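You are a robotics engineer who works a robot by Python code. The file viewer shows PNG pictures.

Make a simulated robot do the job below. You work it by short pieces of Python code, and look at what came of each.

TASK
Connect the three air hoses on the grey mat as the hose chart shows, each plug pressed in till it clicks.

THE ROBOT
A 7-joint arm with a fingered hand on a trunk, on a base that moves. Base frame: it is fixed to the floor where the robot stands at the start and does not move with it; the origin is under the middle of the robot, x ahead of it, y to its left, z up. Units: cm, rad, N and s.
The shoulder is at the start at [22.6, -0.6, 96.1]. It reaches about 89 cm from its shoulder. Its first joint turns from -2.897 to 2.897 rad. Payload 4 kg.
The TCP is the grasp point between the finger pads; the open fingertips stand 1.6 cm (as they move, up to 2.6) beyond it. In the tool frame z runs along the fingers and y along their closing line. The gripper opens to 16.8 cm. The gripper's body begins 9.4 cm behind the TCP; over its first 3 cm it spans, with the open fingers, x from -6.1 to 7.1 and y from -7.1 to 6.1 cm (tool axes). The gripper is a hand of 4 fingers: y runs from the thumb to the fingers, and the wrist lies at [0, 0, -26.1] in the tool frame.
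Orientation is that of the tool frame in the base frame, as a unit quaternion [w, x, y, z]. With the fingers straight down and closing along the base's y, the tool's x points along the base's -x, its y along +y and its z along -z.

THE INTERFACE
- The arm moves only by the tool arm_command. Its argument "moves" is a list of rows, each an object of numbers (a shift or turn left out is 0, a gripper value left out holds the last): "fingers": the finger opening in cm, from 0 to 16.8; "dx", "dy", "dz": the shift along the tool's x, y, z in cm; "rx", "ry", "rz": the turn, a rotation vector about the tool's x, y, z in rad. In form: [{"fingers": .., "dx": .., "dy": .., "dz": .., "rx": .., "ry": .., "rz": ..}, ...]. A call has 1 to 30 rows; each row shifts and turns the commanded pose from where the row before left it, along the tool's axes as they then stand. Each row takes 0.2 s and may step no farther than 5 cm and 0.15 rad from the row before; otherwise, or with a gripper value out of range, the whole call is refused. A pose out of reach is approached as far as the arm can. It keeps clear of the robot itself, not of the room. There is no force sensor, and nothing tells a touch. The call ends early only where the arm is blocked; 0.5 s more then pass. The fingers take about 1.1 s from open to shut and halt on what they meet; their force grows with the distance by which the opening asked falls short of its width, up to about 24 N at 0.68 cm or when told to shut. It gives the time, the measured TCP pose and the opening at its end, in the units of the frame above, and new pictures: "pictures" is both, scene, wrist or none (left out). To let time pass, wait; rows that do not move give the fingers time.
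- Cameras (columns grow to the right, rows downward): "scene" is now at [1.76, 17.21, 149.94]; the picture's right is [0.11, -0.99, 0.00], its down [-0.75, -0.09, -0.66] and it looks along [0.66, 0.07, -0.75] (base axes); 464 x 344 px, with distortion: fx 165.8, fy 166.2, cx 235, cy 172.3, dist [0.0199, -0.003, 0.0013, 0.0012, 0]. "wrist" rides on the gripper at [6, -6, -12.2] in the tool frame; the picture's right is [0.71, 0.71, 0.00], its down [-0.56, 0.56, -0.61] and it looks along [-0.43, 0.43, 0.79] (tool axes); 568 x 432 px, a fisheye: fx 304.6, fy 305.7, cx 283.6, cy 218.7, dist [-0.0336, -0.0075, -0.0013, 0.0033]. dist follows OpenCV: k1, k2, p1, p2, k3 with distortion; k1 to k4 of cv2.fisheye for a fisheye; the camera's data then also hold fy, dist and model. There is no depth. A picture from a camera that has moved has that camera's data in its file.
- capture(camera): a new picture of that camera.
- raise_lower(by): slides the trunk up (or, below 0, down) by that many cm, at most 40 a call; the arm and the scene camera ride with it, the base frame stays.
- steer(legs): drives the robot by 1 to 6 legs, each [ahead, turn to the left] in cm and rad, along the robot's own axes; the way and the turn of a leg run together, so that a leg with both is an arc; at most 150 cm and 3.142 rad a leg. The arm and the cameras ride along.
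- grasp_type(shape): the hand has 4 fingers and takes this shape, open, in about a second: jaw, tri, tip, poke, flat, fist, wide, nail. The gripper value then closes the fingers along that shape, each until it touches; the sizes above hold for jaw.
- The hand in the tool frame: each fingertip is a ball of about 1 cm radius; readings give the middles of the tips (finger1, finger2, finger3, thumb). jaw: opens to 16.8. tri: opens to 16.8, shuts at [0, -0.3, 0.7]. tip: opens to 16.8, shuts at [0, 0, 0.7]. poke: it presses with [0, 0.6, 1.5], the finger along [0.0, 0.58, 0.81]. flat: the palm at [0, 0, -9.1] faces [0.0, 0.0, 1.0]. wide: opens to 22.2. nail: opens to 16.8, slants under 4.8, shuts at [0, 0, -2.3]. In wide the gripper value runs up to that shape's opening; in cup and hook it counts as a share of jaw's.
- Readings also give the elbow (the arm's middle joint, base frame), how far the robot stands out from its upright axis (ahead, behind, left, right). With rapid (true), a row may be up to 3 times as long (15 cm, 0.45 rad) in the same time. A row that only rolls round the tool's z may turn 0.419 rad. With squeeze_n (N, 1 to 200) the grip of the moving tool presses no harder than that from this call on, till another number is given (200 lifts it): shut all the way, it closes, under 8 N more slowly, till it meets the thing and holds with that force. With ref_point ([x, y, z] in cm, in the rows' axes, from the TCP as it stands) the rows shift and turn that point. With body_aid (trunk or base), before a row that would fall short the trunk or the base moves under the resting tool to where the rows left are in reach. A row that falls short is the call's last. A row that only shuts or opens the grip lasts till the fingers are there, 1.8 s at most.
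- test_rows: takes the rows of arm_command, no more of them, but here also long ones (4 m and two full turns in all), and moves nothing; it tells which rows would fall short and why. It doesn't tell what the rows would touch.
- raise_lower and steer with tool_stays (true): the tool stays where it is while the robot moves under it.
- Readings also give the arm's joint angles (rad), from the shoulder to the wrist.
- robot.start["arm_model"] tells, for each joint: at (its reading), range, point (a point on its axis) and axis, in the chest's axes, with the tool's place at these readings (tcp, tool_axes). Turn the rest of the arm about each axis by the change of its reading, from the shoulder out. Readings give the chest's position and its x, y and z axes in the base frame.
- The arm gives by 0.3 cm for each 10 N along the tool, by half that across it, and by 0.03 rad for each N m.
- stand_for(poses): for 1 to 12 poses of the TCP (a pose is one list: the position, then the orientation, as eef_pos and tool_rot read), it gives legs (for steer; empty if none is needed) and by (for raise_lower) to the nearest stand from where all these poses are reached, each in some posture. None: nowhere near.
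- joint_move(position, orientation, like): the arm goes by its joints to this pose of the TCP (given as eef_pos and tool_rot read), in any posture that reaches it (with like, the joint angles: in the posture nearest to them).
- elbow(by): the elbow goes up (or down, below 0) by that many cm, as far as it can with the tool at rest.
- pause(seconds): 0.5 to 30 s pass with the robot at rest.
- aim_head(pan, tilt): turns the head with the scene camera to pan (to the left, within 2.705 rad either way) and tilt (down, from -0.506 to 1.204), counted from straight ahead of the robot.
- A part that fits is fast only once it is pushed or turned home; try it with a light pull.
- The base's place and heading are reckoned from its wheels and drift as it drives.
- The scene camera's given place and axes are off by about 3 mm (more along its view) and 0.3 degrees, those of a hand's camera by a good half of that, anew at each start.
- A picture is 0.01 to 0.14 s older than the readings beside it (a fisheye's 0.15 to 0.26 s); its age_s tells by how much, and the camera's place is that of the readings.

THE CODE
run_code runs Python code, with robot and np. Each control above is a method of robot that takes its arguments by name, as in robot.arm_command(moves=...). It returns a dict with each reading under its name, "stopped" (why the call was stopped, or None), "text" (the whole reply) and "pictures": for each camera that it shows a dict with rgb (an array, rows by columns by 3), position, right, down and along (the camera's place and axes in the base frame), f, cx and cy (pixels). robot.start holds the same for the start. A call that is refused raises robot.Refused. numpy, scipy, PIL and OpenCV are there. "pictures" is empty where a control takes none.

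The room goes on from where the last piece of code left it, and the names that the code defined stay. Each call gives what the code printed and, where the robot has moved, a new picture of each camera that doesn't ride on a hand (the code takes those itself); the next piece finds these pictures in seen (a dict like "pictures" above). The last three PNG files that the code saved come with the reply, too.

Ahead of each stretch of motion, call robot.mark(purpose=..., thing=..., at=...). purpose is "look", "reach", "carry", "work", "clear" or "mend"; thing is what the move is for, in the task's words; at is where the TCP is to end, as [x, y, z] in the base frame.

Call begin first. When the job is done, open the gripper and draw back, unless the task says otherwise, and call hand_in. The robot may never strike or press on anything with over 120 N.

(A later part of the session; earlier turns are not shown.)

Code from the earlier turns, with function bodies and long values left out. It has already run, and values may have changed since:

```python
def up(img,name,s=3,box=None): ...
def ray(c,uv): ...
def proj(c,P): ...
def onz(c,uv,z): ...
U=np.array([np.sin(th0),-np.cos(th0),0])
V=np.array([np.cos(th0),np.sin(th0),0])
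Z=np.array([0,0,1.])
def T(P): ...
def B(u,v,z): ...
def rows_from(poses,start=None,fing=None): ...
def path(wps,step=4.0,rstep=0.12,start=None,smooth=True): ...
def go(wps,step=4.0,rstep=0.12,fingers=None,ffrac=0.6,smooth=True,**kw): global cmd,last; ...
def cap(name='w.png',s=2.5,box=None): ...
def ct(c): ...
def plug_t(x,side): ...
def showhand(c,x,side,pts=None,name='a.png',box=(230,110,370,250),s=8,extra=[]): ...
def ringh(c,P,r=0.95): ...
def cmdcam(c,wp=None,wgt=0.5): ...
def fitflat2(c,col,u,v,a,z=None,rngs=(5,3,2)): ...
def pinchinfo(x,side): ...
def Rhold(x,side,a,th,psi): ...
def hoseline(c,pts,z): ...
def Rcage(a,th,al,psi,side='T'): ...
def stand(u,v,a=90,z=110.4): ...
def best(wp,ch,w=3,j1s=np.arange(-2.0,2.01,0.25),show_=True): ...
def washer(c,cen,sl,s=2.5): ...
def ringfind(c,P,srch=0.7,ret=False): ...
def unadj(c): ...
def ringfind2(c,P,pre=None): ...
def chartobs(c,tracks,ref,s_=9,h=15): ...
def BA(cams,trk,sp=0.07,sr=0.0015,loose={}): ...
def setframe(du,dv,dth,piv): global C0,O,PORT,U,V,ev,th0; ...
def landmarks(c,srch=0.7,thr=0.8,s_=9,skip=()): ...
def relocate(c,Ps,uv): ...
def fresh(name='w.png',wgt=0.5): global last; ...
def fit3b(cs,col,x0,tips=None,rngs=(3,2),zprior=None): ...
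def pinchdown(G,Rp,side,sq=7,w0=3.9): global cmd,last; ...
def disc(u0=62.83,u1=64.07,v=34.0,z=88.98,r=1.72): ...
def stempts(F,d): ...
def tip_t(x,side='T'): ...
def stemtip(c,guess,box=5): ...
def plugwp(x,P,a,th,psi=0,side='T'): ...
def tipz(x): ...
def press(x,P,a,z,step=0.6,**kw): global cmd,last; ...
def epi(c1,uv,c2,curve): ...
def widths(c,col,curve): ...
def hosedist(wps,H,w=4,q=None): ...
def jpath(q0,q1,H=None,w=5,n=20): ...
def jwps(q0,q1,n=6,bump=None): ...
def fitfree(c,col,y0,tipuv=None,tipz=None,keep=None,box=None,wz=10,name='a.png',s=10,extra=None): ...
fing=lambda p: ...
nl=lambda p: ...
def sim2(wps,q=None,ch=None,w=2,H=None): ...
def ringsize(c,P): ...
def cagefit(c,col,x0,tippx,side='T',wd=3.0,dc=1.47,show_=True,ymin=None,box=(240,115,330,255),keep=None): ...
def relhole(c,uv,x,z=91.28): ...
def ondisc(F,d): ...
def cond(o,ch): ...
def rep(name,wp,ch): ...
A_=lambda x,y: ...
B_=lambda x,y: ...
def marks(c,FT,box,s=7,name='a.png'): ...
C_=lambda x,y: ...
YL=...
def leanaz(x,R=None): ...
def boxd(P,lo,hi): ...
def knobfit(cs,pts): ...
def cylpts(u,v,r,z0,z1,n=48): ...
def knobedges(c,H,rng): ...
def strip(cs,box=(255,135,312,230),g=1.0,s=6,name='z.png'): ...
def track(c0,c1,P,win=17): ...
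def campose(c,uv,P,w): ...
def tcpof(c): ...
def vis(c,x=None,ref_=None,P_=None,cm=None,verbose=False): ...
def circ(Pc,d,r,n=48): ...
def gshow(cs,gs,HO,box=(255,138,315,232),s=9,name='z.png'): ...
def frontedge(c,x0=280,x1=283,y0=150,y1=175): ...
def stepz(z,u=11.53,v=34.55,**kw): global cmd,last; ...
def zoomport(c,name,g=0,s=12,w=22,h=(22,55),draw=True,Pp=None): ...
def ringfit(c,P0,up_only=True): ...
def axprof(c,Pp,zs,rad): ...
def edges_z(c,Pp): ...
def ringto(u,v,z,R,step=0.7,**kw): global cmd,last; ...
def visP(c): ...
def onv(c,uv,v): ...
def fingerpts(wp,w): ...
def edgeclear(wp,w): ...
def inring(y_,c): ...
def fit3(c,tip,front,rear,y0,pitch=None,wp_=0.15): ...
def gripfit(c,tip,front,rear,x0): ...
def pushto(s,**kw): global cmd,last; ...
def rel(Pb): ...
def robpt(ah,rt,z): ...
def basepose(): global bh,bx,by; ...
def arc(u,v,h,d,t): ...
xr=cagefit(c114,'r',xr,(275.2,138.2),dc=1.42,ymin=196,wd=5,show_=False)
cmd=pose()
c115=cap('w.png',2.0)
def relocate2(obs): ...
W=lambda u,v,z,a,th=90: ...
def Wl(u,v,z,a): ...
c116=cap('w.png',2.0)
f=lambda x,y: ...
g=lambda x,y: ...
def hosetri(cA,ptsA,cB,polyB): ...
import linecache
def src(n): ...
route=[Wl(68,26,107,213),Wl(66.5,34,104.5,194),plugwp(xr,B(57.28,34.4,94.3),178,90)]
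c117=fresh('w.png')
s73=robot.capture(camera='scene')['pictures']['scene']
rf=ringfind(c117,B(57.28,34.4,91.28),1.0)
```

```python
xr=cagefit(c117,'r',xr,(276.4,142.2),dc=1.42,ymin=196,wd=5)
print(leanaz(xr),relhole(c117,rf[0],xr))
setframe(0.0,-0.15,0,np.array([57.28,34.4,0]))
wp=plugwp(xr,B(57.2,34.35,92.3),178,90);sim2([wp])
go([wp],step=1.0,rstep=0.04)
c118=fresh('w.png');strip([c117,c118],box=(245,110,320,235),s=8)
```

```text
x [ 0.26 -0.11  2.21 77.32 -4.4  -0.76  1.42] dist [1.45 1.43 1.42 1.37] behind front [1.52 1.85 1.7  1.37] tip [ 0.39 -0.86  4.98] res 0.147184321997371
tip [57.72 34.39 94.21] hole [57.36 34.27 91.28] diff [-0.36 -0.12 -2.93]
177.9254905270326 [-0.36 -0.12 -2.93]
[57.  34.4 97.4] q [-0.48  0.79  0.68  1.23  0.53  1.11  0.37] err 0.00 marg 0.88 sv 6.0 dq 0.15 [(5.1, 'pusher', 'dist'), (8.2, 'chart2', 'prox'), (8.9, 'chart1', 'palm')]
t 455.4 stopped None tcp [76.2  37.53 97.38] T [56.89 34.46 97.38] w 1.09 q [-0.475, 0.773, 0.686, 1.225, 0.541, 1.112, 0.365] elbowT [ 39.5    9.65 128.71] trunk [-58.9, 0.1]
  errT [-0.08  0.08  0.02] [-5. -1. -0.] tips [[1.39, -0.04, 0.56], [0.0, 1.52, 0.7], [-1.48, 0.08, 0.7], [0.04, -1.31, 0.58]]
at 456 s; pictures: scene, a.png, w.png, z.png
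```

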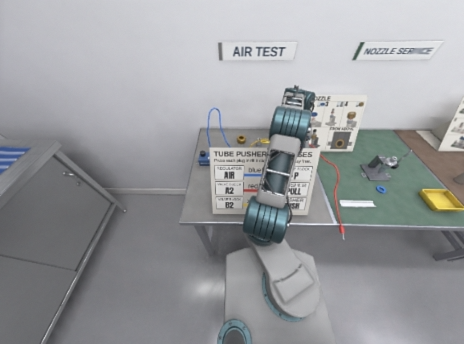

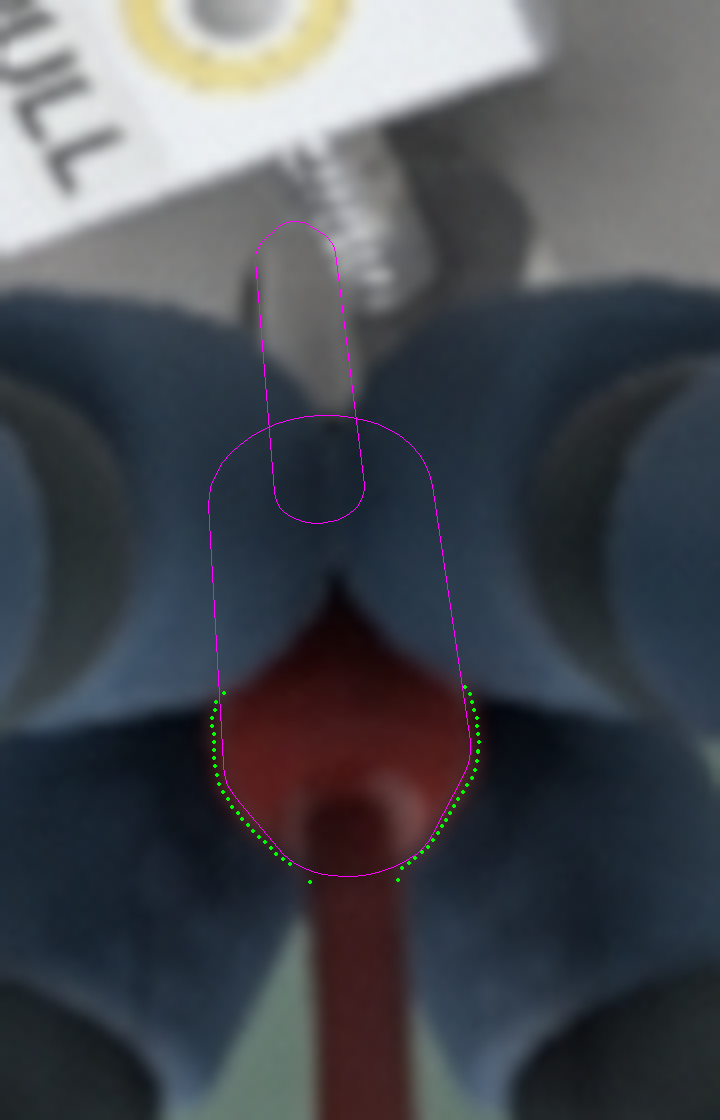

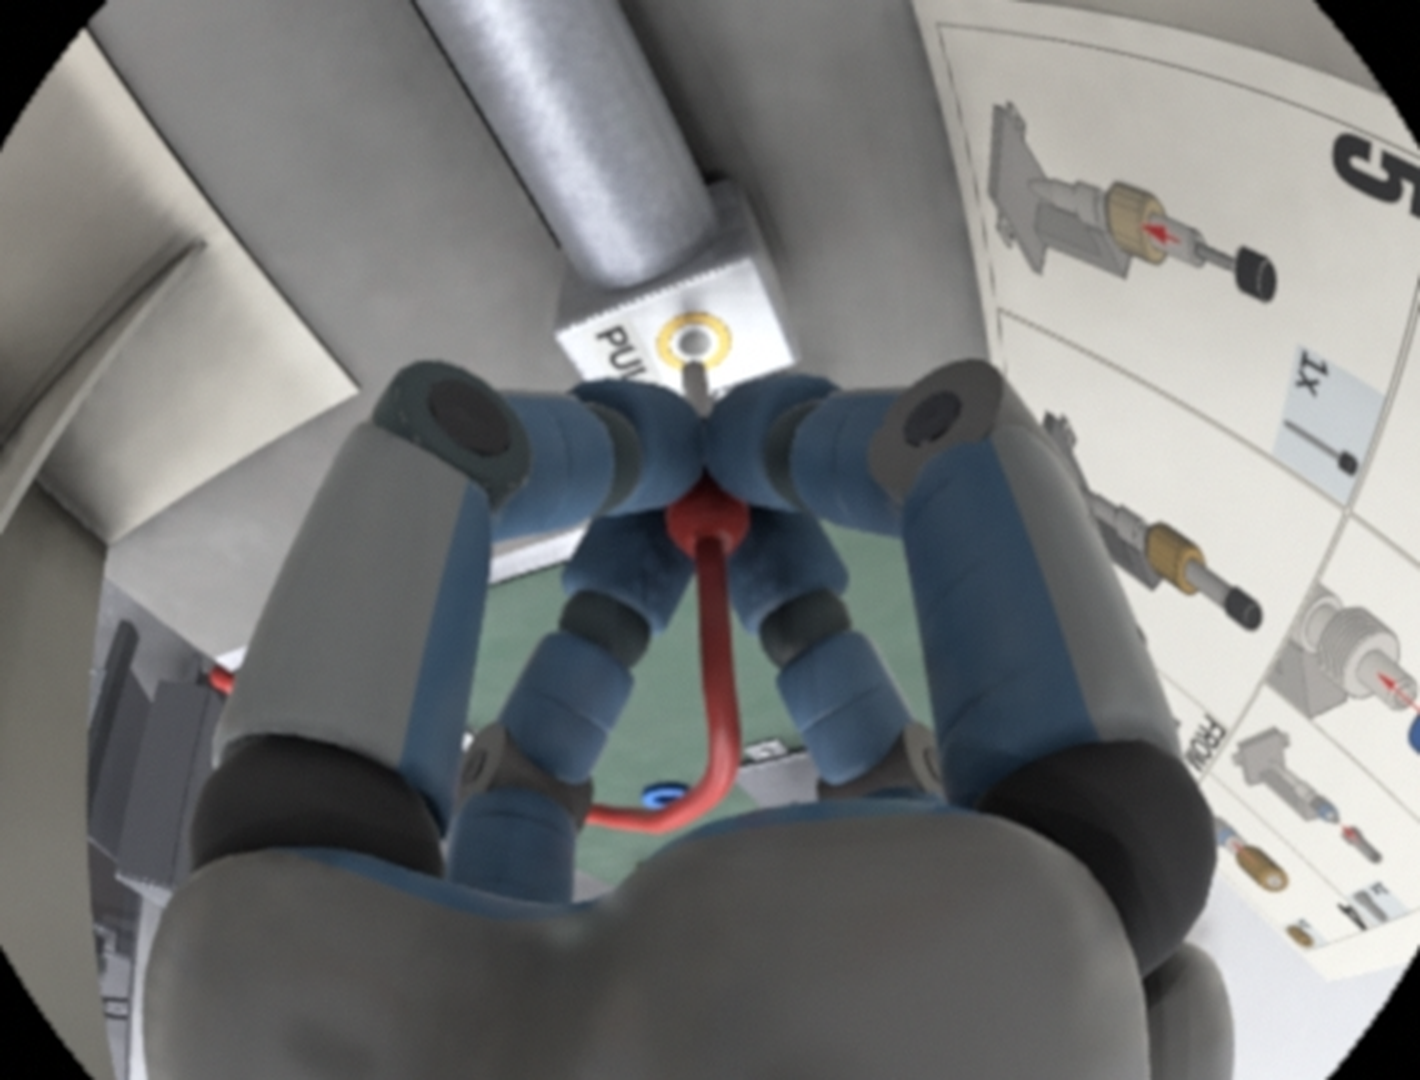

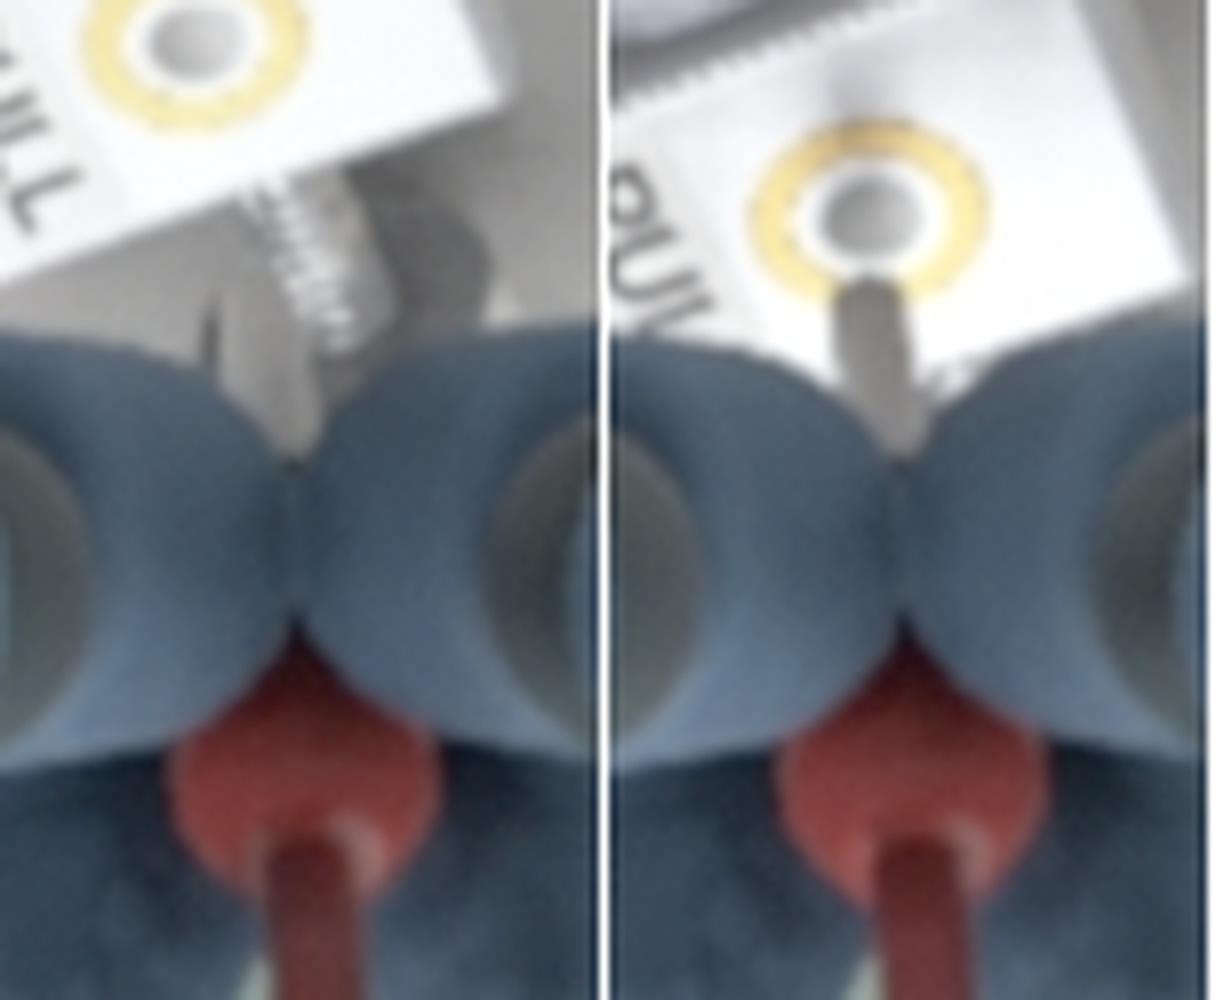

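```python
xr=cagefit(c118,'r',xr,(277.2,143.9),dc=1.42,ymin=196,wd=5)
rf=ringfind(c118,B(57.28,34.4,91.28),0.7);print(rf)
print(leanaz(xr),relhole(c118,rf[0],xr),tipz(xr),T(cmd[0]+cmd[1]@tip_t(xr)))
F,d=plug_t(xr,'T');print('axis',np.array([U,V,Z])@(cmd[1]@d))
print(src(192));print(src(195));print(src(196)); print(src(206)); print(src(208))
```

```text
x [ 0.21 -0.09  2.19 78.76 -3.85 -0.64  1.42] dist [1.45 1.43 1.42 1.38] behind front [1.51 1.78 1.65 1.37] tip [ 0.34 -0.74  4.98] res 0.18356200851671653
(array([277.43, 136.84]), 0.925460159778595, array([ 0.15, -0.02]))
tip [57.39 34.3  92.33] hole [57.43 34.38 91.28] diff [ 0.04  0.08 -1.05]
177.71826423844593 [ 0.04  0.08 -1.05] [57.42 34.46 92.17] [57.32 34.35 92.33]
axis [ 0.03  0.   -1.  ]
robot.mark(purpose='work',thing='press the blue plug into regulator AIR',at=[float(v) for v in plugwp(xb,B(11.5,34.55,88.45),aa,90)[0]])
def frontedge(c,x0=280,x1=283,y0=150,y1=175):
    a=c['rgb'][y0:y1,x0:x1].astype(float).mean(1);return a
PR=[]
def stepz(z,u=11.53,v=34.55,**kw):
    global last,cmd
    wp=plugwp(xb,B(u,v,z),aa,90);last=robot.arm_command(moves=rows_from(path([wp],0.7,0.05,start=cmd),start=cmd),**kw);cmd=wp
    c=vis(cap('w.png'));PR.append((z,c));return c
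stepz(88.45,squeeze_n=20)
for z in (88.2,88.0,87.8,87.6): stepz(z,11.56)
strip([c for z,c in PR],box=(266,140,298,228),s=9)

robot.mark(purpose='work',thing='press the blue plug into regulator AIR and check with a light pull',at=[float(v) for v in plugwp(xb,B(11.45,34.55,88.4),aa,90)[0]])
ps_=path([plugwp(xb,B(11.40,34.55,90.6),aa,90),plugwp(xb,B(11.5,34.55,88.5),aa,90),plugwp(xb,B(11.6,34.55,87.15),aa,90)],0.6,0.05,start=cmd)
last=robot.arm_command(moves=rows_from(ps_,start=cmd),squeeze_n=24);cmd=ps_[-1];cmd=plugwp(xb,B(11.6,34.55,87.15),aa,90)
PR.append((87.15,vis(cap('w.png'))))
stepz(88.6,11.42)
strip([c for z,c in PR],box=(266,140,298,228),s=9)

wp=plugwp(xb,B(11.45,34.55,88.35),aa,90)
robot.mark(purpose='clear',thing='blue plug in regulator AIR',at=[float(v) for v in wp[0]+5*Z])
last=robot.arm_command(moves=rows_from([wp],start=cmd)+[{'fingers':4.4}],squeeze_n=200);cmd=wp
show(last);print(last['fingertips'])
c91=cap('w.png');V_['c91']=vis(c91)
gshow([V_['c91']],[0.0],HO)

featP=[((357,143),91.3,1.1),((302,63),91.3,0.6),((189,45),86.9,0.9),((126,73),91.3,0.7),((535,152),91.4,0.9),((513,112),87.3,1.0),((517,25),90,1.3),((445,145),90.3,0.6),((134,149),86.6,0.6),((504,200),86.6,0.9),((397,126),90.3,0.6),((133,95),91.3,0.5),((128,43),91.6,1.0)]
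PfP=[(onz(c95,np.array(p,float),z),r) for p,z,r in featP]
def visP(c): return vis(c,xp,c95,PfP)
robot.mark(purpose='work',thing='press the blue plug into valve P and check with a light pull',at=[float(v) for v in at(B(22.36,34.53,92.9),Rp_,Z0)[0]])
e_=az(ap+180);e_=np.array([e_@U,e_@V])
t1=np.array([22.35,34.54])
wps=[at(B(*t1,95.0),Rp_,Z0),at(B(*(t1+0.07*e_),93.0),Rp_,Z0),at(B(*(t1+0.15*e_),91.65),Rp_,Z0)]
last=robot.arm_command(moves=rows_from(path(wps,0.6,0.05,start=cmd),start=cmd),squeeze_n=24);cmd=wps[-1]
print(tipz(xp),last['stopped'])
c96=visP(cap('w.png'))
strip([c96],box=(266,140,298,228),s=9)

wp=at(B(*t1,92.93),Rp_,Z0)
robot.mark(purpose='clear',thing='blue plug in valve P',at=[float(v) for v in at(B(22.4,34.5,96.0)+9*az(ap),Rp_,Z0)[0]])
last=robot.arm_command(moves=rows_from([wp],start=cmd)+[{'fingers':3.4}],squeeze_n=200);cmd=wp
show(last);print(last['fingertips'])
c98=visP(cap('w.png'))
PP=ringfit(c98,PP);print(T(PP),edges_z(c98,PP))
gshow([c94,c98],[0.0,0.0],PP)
at 456 s; pictures: a.png
```

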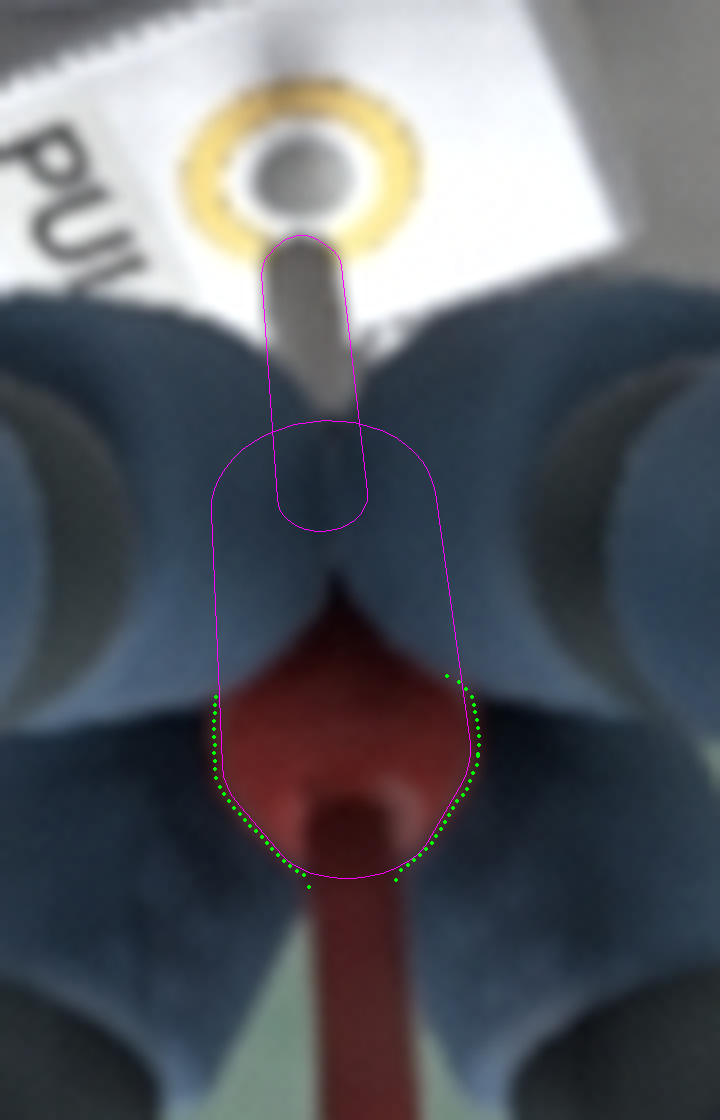

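```python
aa=178
wp=plugwp(xr,B(57.36,34.42,91.65),aa,90)
go([wp],step=0.5,rstep=0.03)
c119=fresh('w.png');strip([c118,c119],box=(245,110,320,235),s=8)
rf=ringfind(c119,B(57.4,34.4,91.28),0.5);print(rf,relhole(c119,rf[0],xr))
PQ=ringfit(c119,B(57.4,34.4,91.28));print(T(PQ))
showhand(c119,xr,'T',None,'a.png',(250,120,310,180),14,[proj(ct(c119),(circ(PQ,Z,0.97)-tcpof(c119)[0])@tcpof(c119)[1]),proj(ct(c119),(circ(PQ,Z,0.35)-tcpof(c119)[0])@tcpof(c119)[1])])
```

```text
t 456.8 stopped None tcp [76.46 37.26 96.7 ] T [57.24 34.59 96.7 ] w 1.09 q [-0.471, 0.799, 0.696, 1.223, 0.471, 1.121, 0.394] elbowT [ 40.12   9.77 128.42] trunk [-58.9, 0.1]
  errT [0.1  0.14 0.01] [-2.  1.  2.] tips [[1.39, -0.04, 0.56], [0.0, 1.52, 0.7], [-1.48, 0.08, 0.7], [0.04, -1.31, 0.58]]
tip [57.33 34.41 91.57] hole [57.31 34.49 91.28] diff [-0.02  0.08 -0.29]
(array([277.88, 143.06]), 0.8999726176261902, array([-0.09,  0.09])) [-0.02  0.08 -0.29]
[57.4  34.44 91.28]
at 457 s; pictures: scene, w.png, z.png, a.png
```

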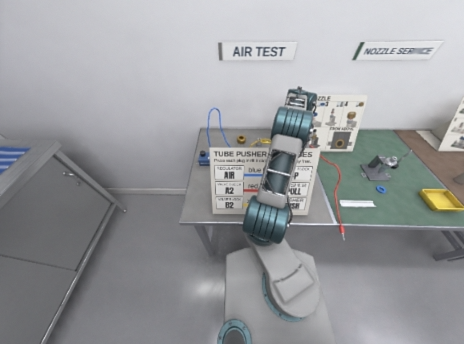

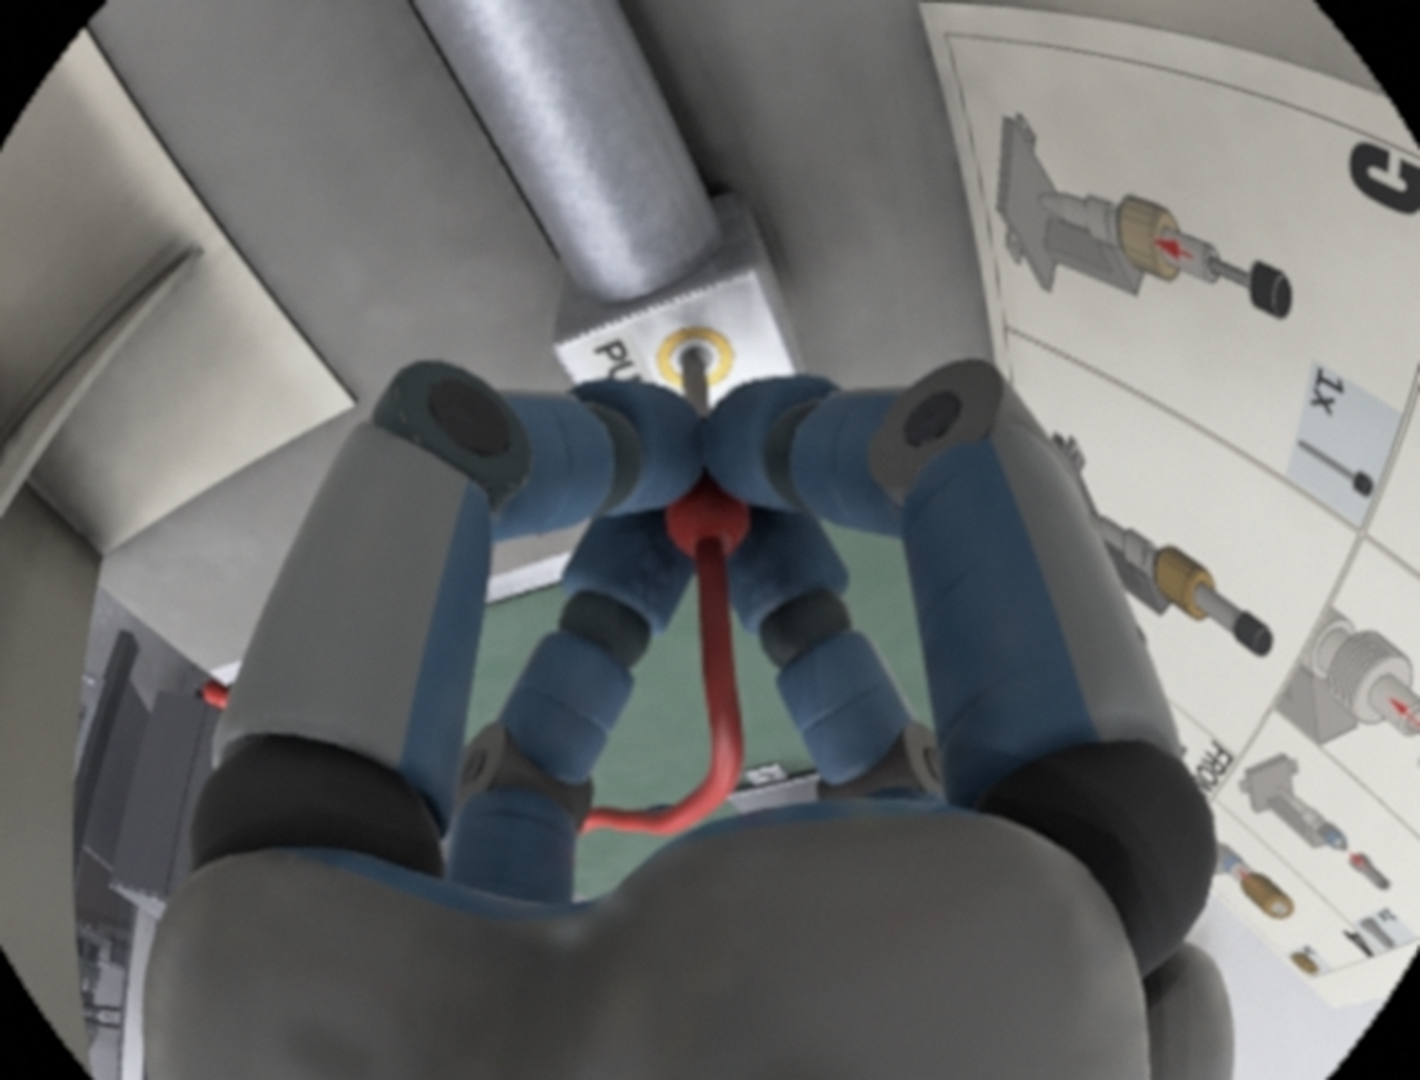

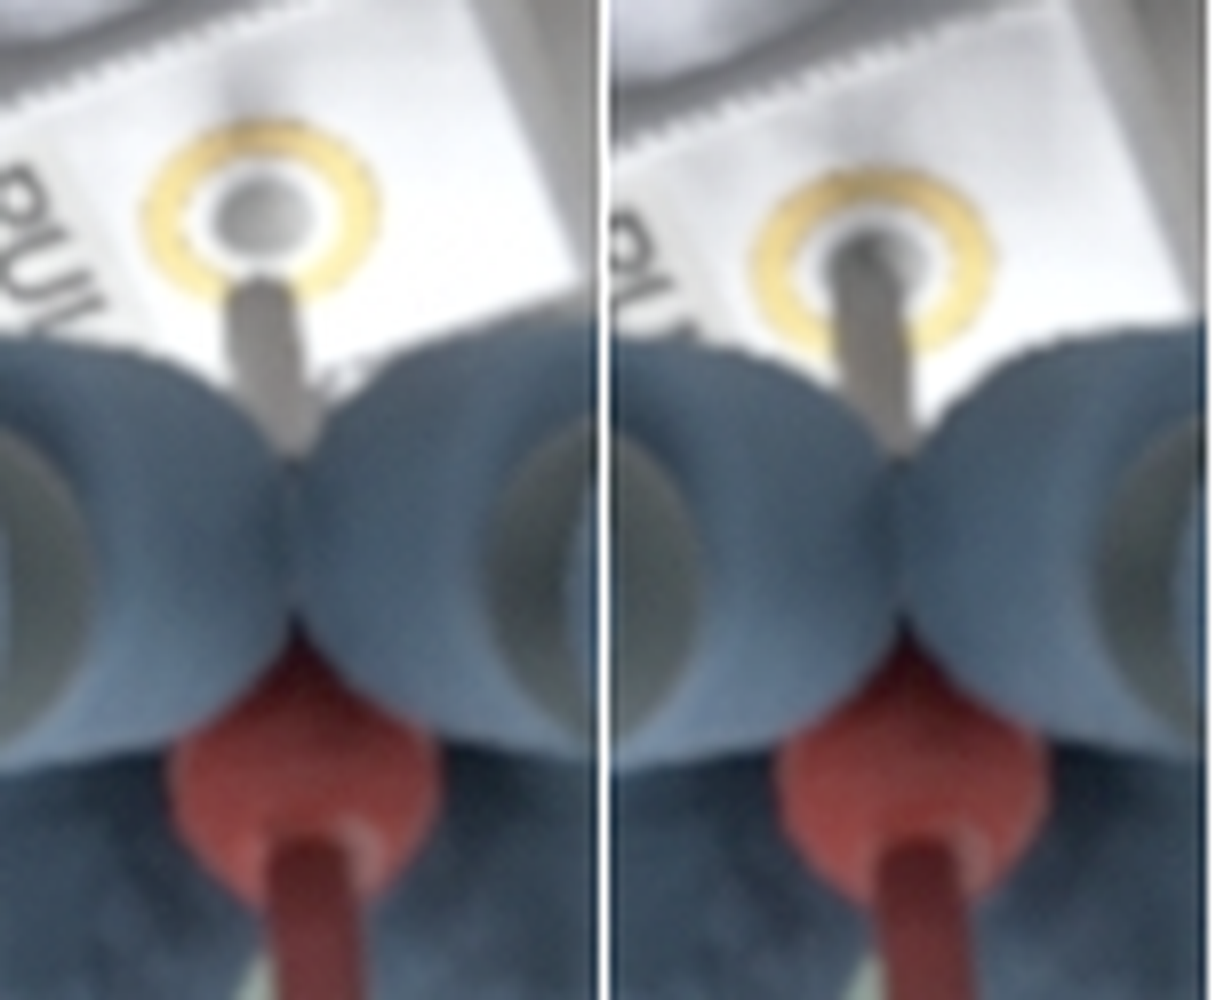

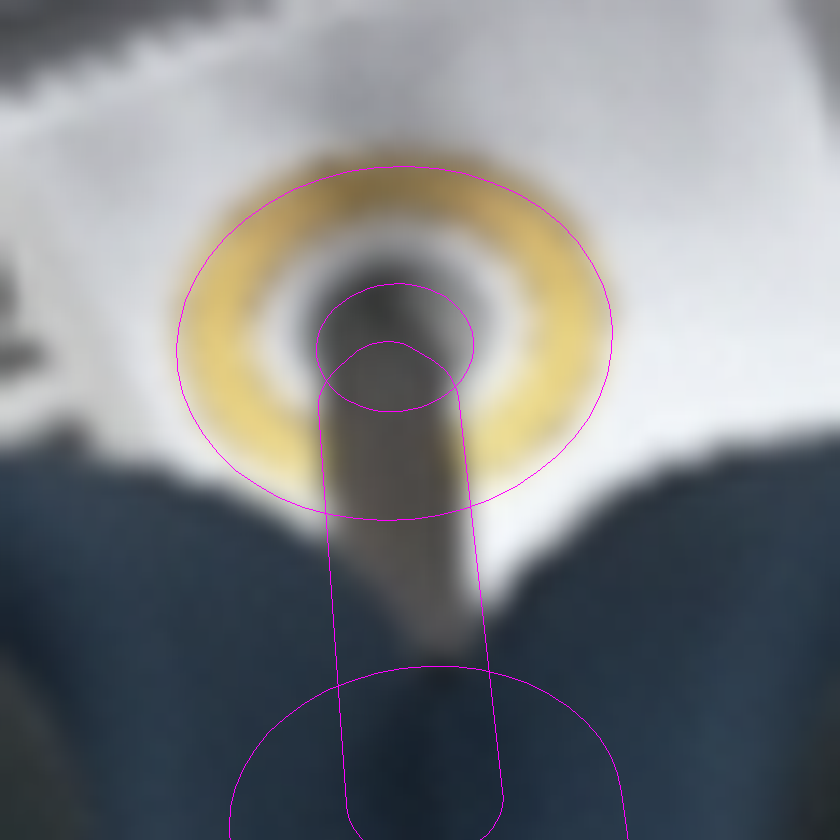

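```python
def onchart2(c,uv):
    n=25.5*V-14.5*Z;d=ray(c,np.array(uv,float));return c['position']+d*((B(60,43.2,86.5)-c['position'])@n)/(d@n)
PfR=[(onz(c119,np.array(p,float),z),r) for p,z,r in [((222,139),91.28,0.6),((300,110),91.28,0.6),((142,162),86.7,0.9),((78,98),86.9,0.9),((243,142),91.28,0.5),((41,221),86.7,1.2)]]
PfR+=[(onchart2(c119,p),r) for p,r in [((468,97),0.8),((507,115),0.8),((405,53),0.8),((530,157),0.7),((473,232),0.9),((501,252),0.8),((402,132),0.7),((381,14),0.8)]]
def visR(c,**k): return vis(c,xr,c119,PfR,**k)
tq=np.array([57.34,34.5])
robot.mark(purpose='work',thing='press the red plug into pusher PULL',at=[float(v) for v in plugwp(xr,B(*tq,88.4),aa,90)[0]])
ps_=path([plugwp(xr,B(*tq,91.3),aa,90),plugwp(xr,B(*tq,89.9),aa,90)],0.5,0.05,start=cmd)
last=robot.arm_command(moves=rows_from(ps_,start=cmd),squeeze_n=24);cmd=plugwp(xr,B(*tq,89.9),aa,90)
print(tipz(xr),last['stopped'],last['fingertips'])
c120=visR(cap('w.png'),verbose=True);strip([c119,c120],box=(245,120,320,235),s=8)
```

```text
[57.36 34.56 90.05] None [[1.26, -0.02, 0.57], [0.03, 1.41, 0.67], [-1.43, -0.12, 0.66], [0.03, -1.31, 0.48]]
[0.   0.53 0.5  0.25 0.   0.33 0.14 0.18 0.17 0.27 0.29 0.19 0.07 0.34] [0.79 0.07 0.14 0.   0.53 0.01 0.02 0.02 0.02 0.06 0.02 0.   0.04 0.05]
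12 res 0.15 tip [57.26 34.48 89.97] cmd [57.34 34.5  89.9 ] diff [-0.08 -0.02  0.07] rot [6. 1. 3.]
at 459 s; pictures: scene, w.png, z.png
```

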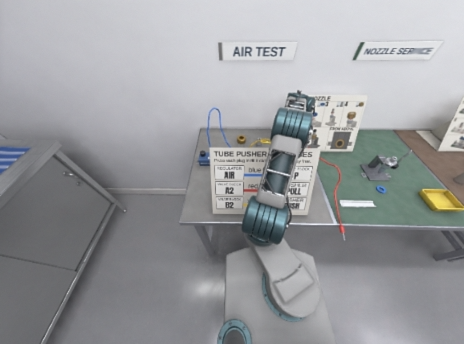

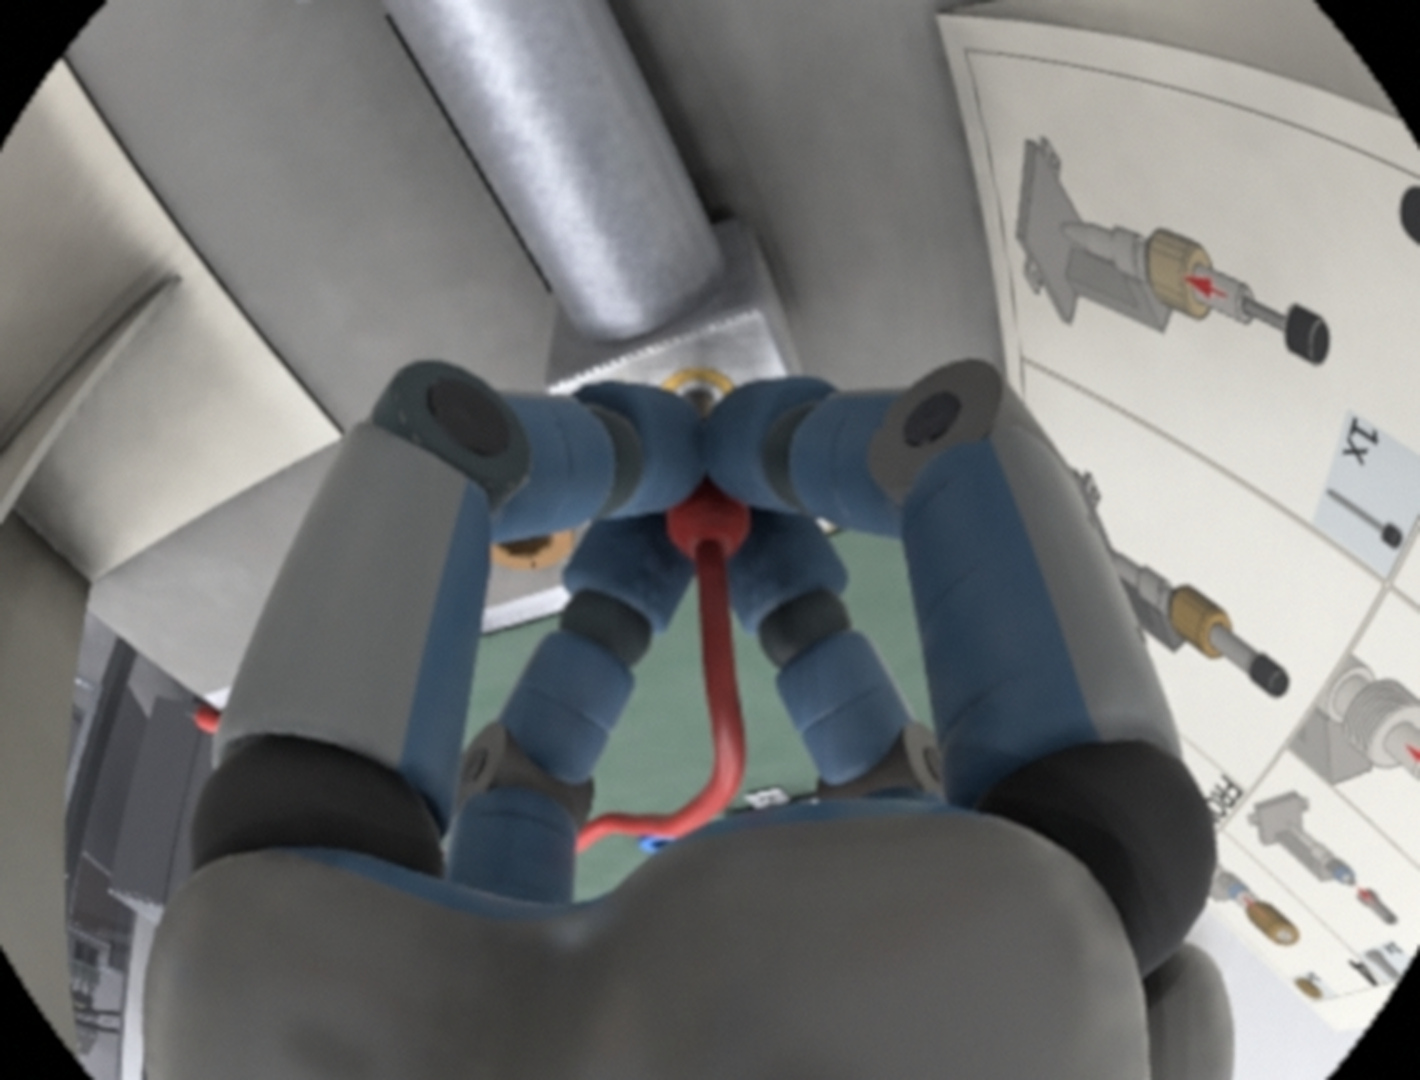

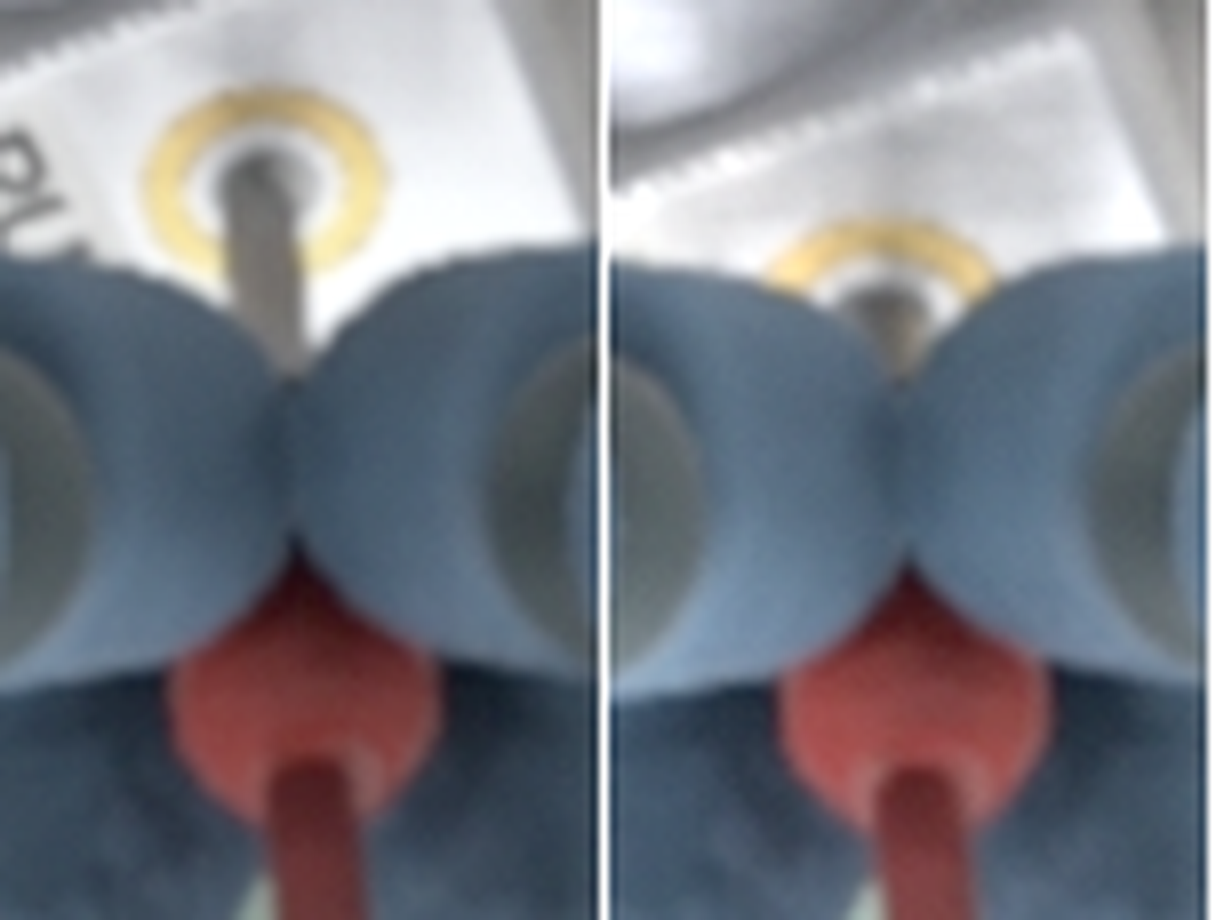

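```python
PfR=[p for i,p in enumerate(PfR) if i not in (0,2,4)]
wps=[plugwp(xr,B(tq[0]+0.03,tq[1],88.5),aa,90),plugwp(xr,B(tq[0]+0.12,tq[1],87.15),aa,90)]
last=robot.arm_command(moves=rows_from(path(wps,0.55,0.05,start=cmd),start=cmd),squeeze_n=24);cmd=wps[-1]
print(tipz(xr),last['stopped'],last['fingertips'])
c121=visR(cap('w.png'),verbose=True);strip([c120,c121],box=(245,120,320,235),s=8)
```

```text
[57.31 34.6  88.48] None [[1.26, -0.02, 0.57], [0.03, 1.41, 0.67], [-1.43, -0.12, 0.66], [0.03, -1.31, 0.48]]
[0.   0.12 0.19 0.44 0.68 0.22 0.46 0.35 0.29 0.4  0.26] [0.24 0.01 0.01 0.06 0.05 0.05 0.24 0.06 0.02 0.16 0.05]
10 res 0.20 tip [57.25 34.55 88.45] cmd [57.46 34.5  87.15] diff [-0.21  0.05  1.3 ] rot [ 7. -6.  2.]
at 461 s; pictures: scene, w.png, z.png
```

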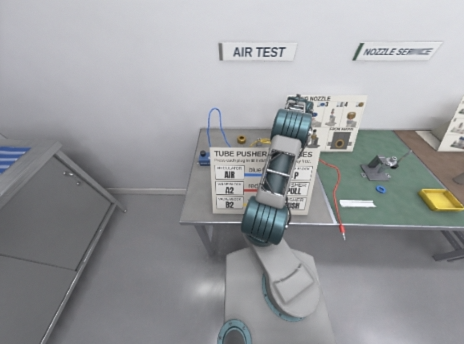

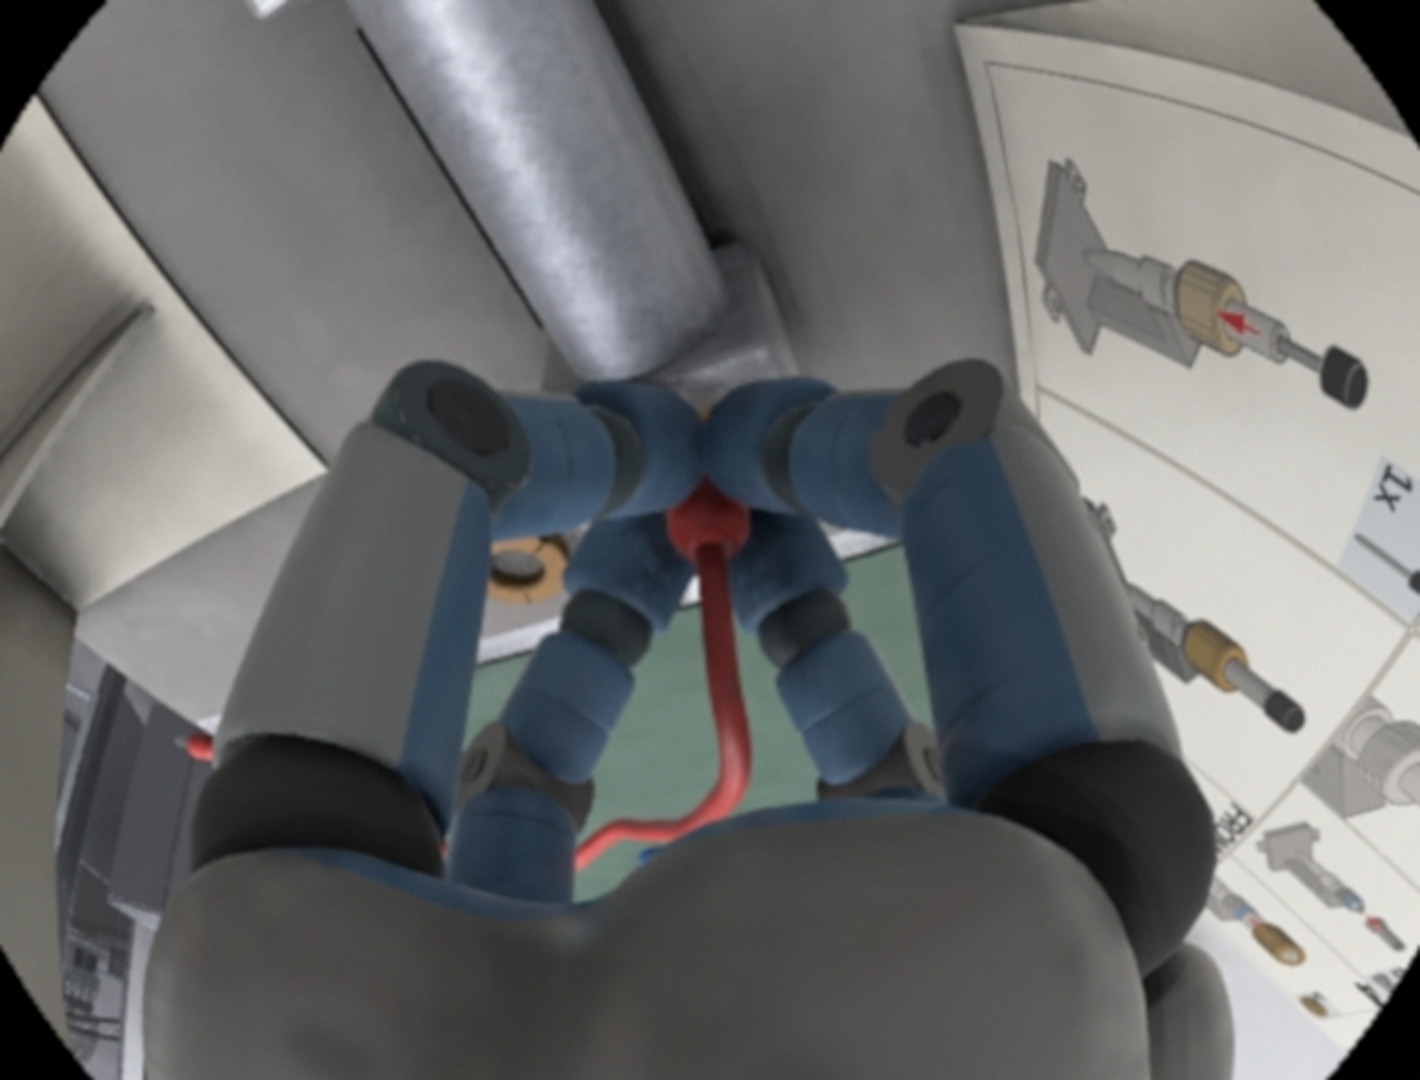

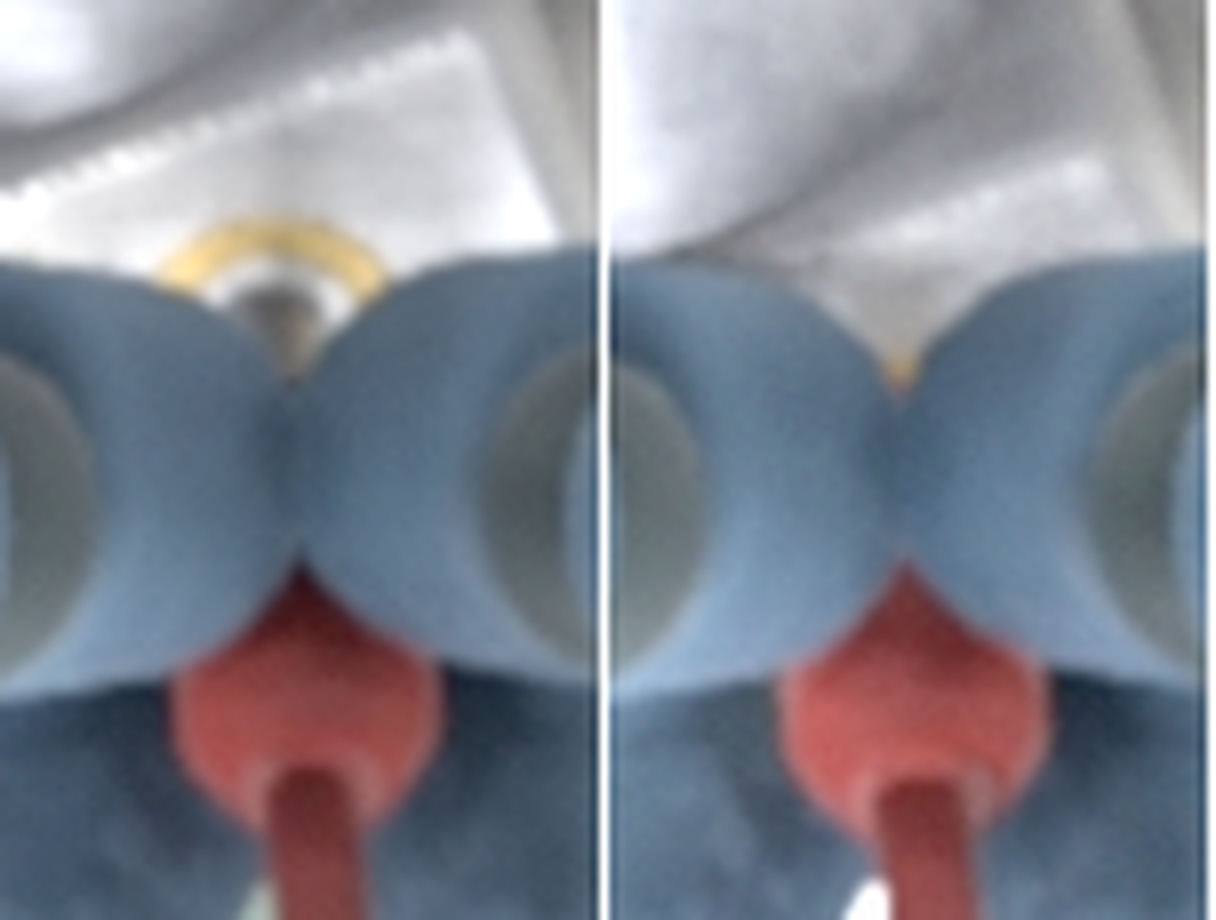

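```python
robot.mark(purpose='work',thing='light pull on the red plug in PULL',at=[float(v) for v in plugwp(xr,B(*tq,88.72),aa,90)[0]])
wp=plugwp(xr,B(tq[0]-0.03,tq[1],88.72),aa,90)
last=robot.arm_command(moves=rows_from(path([wp],0.6,0.05,start=cmd),start=cmd));cmd=wp
print(tipz(xr),last['stopped'],last['fingertips'])
c122=visR(cap('w.png'),verbose=True);strip([c121,c122],box=(245,120,320,235),s=8)
```

```text
[57.33 34.51 88.67] None [[1.26, -0.02, 0.57], [0.03, 1.41, 0.67], [-1.43, -0.12, 0.66], [0.03, -1.31, 0.48]]
[0.   0.05 0.1  0.39 0.53 0.21 0.36 0.42 0.24 0.26 0.23] [0.25 0.01 0.01 0.06 0.05 0.04 0.23 0.05 0.02 0.14 0.04]
10 res 0.17 tip [57.23 34.49 88.52] cmd [57.31 34.5  88.72] diff [-0.08 -0.01 -0.2 ] rot [7. 5. 3.]
at 462 s; pictures: scene, w.png, z.png
```

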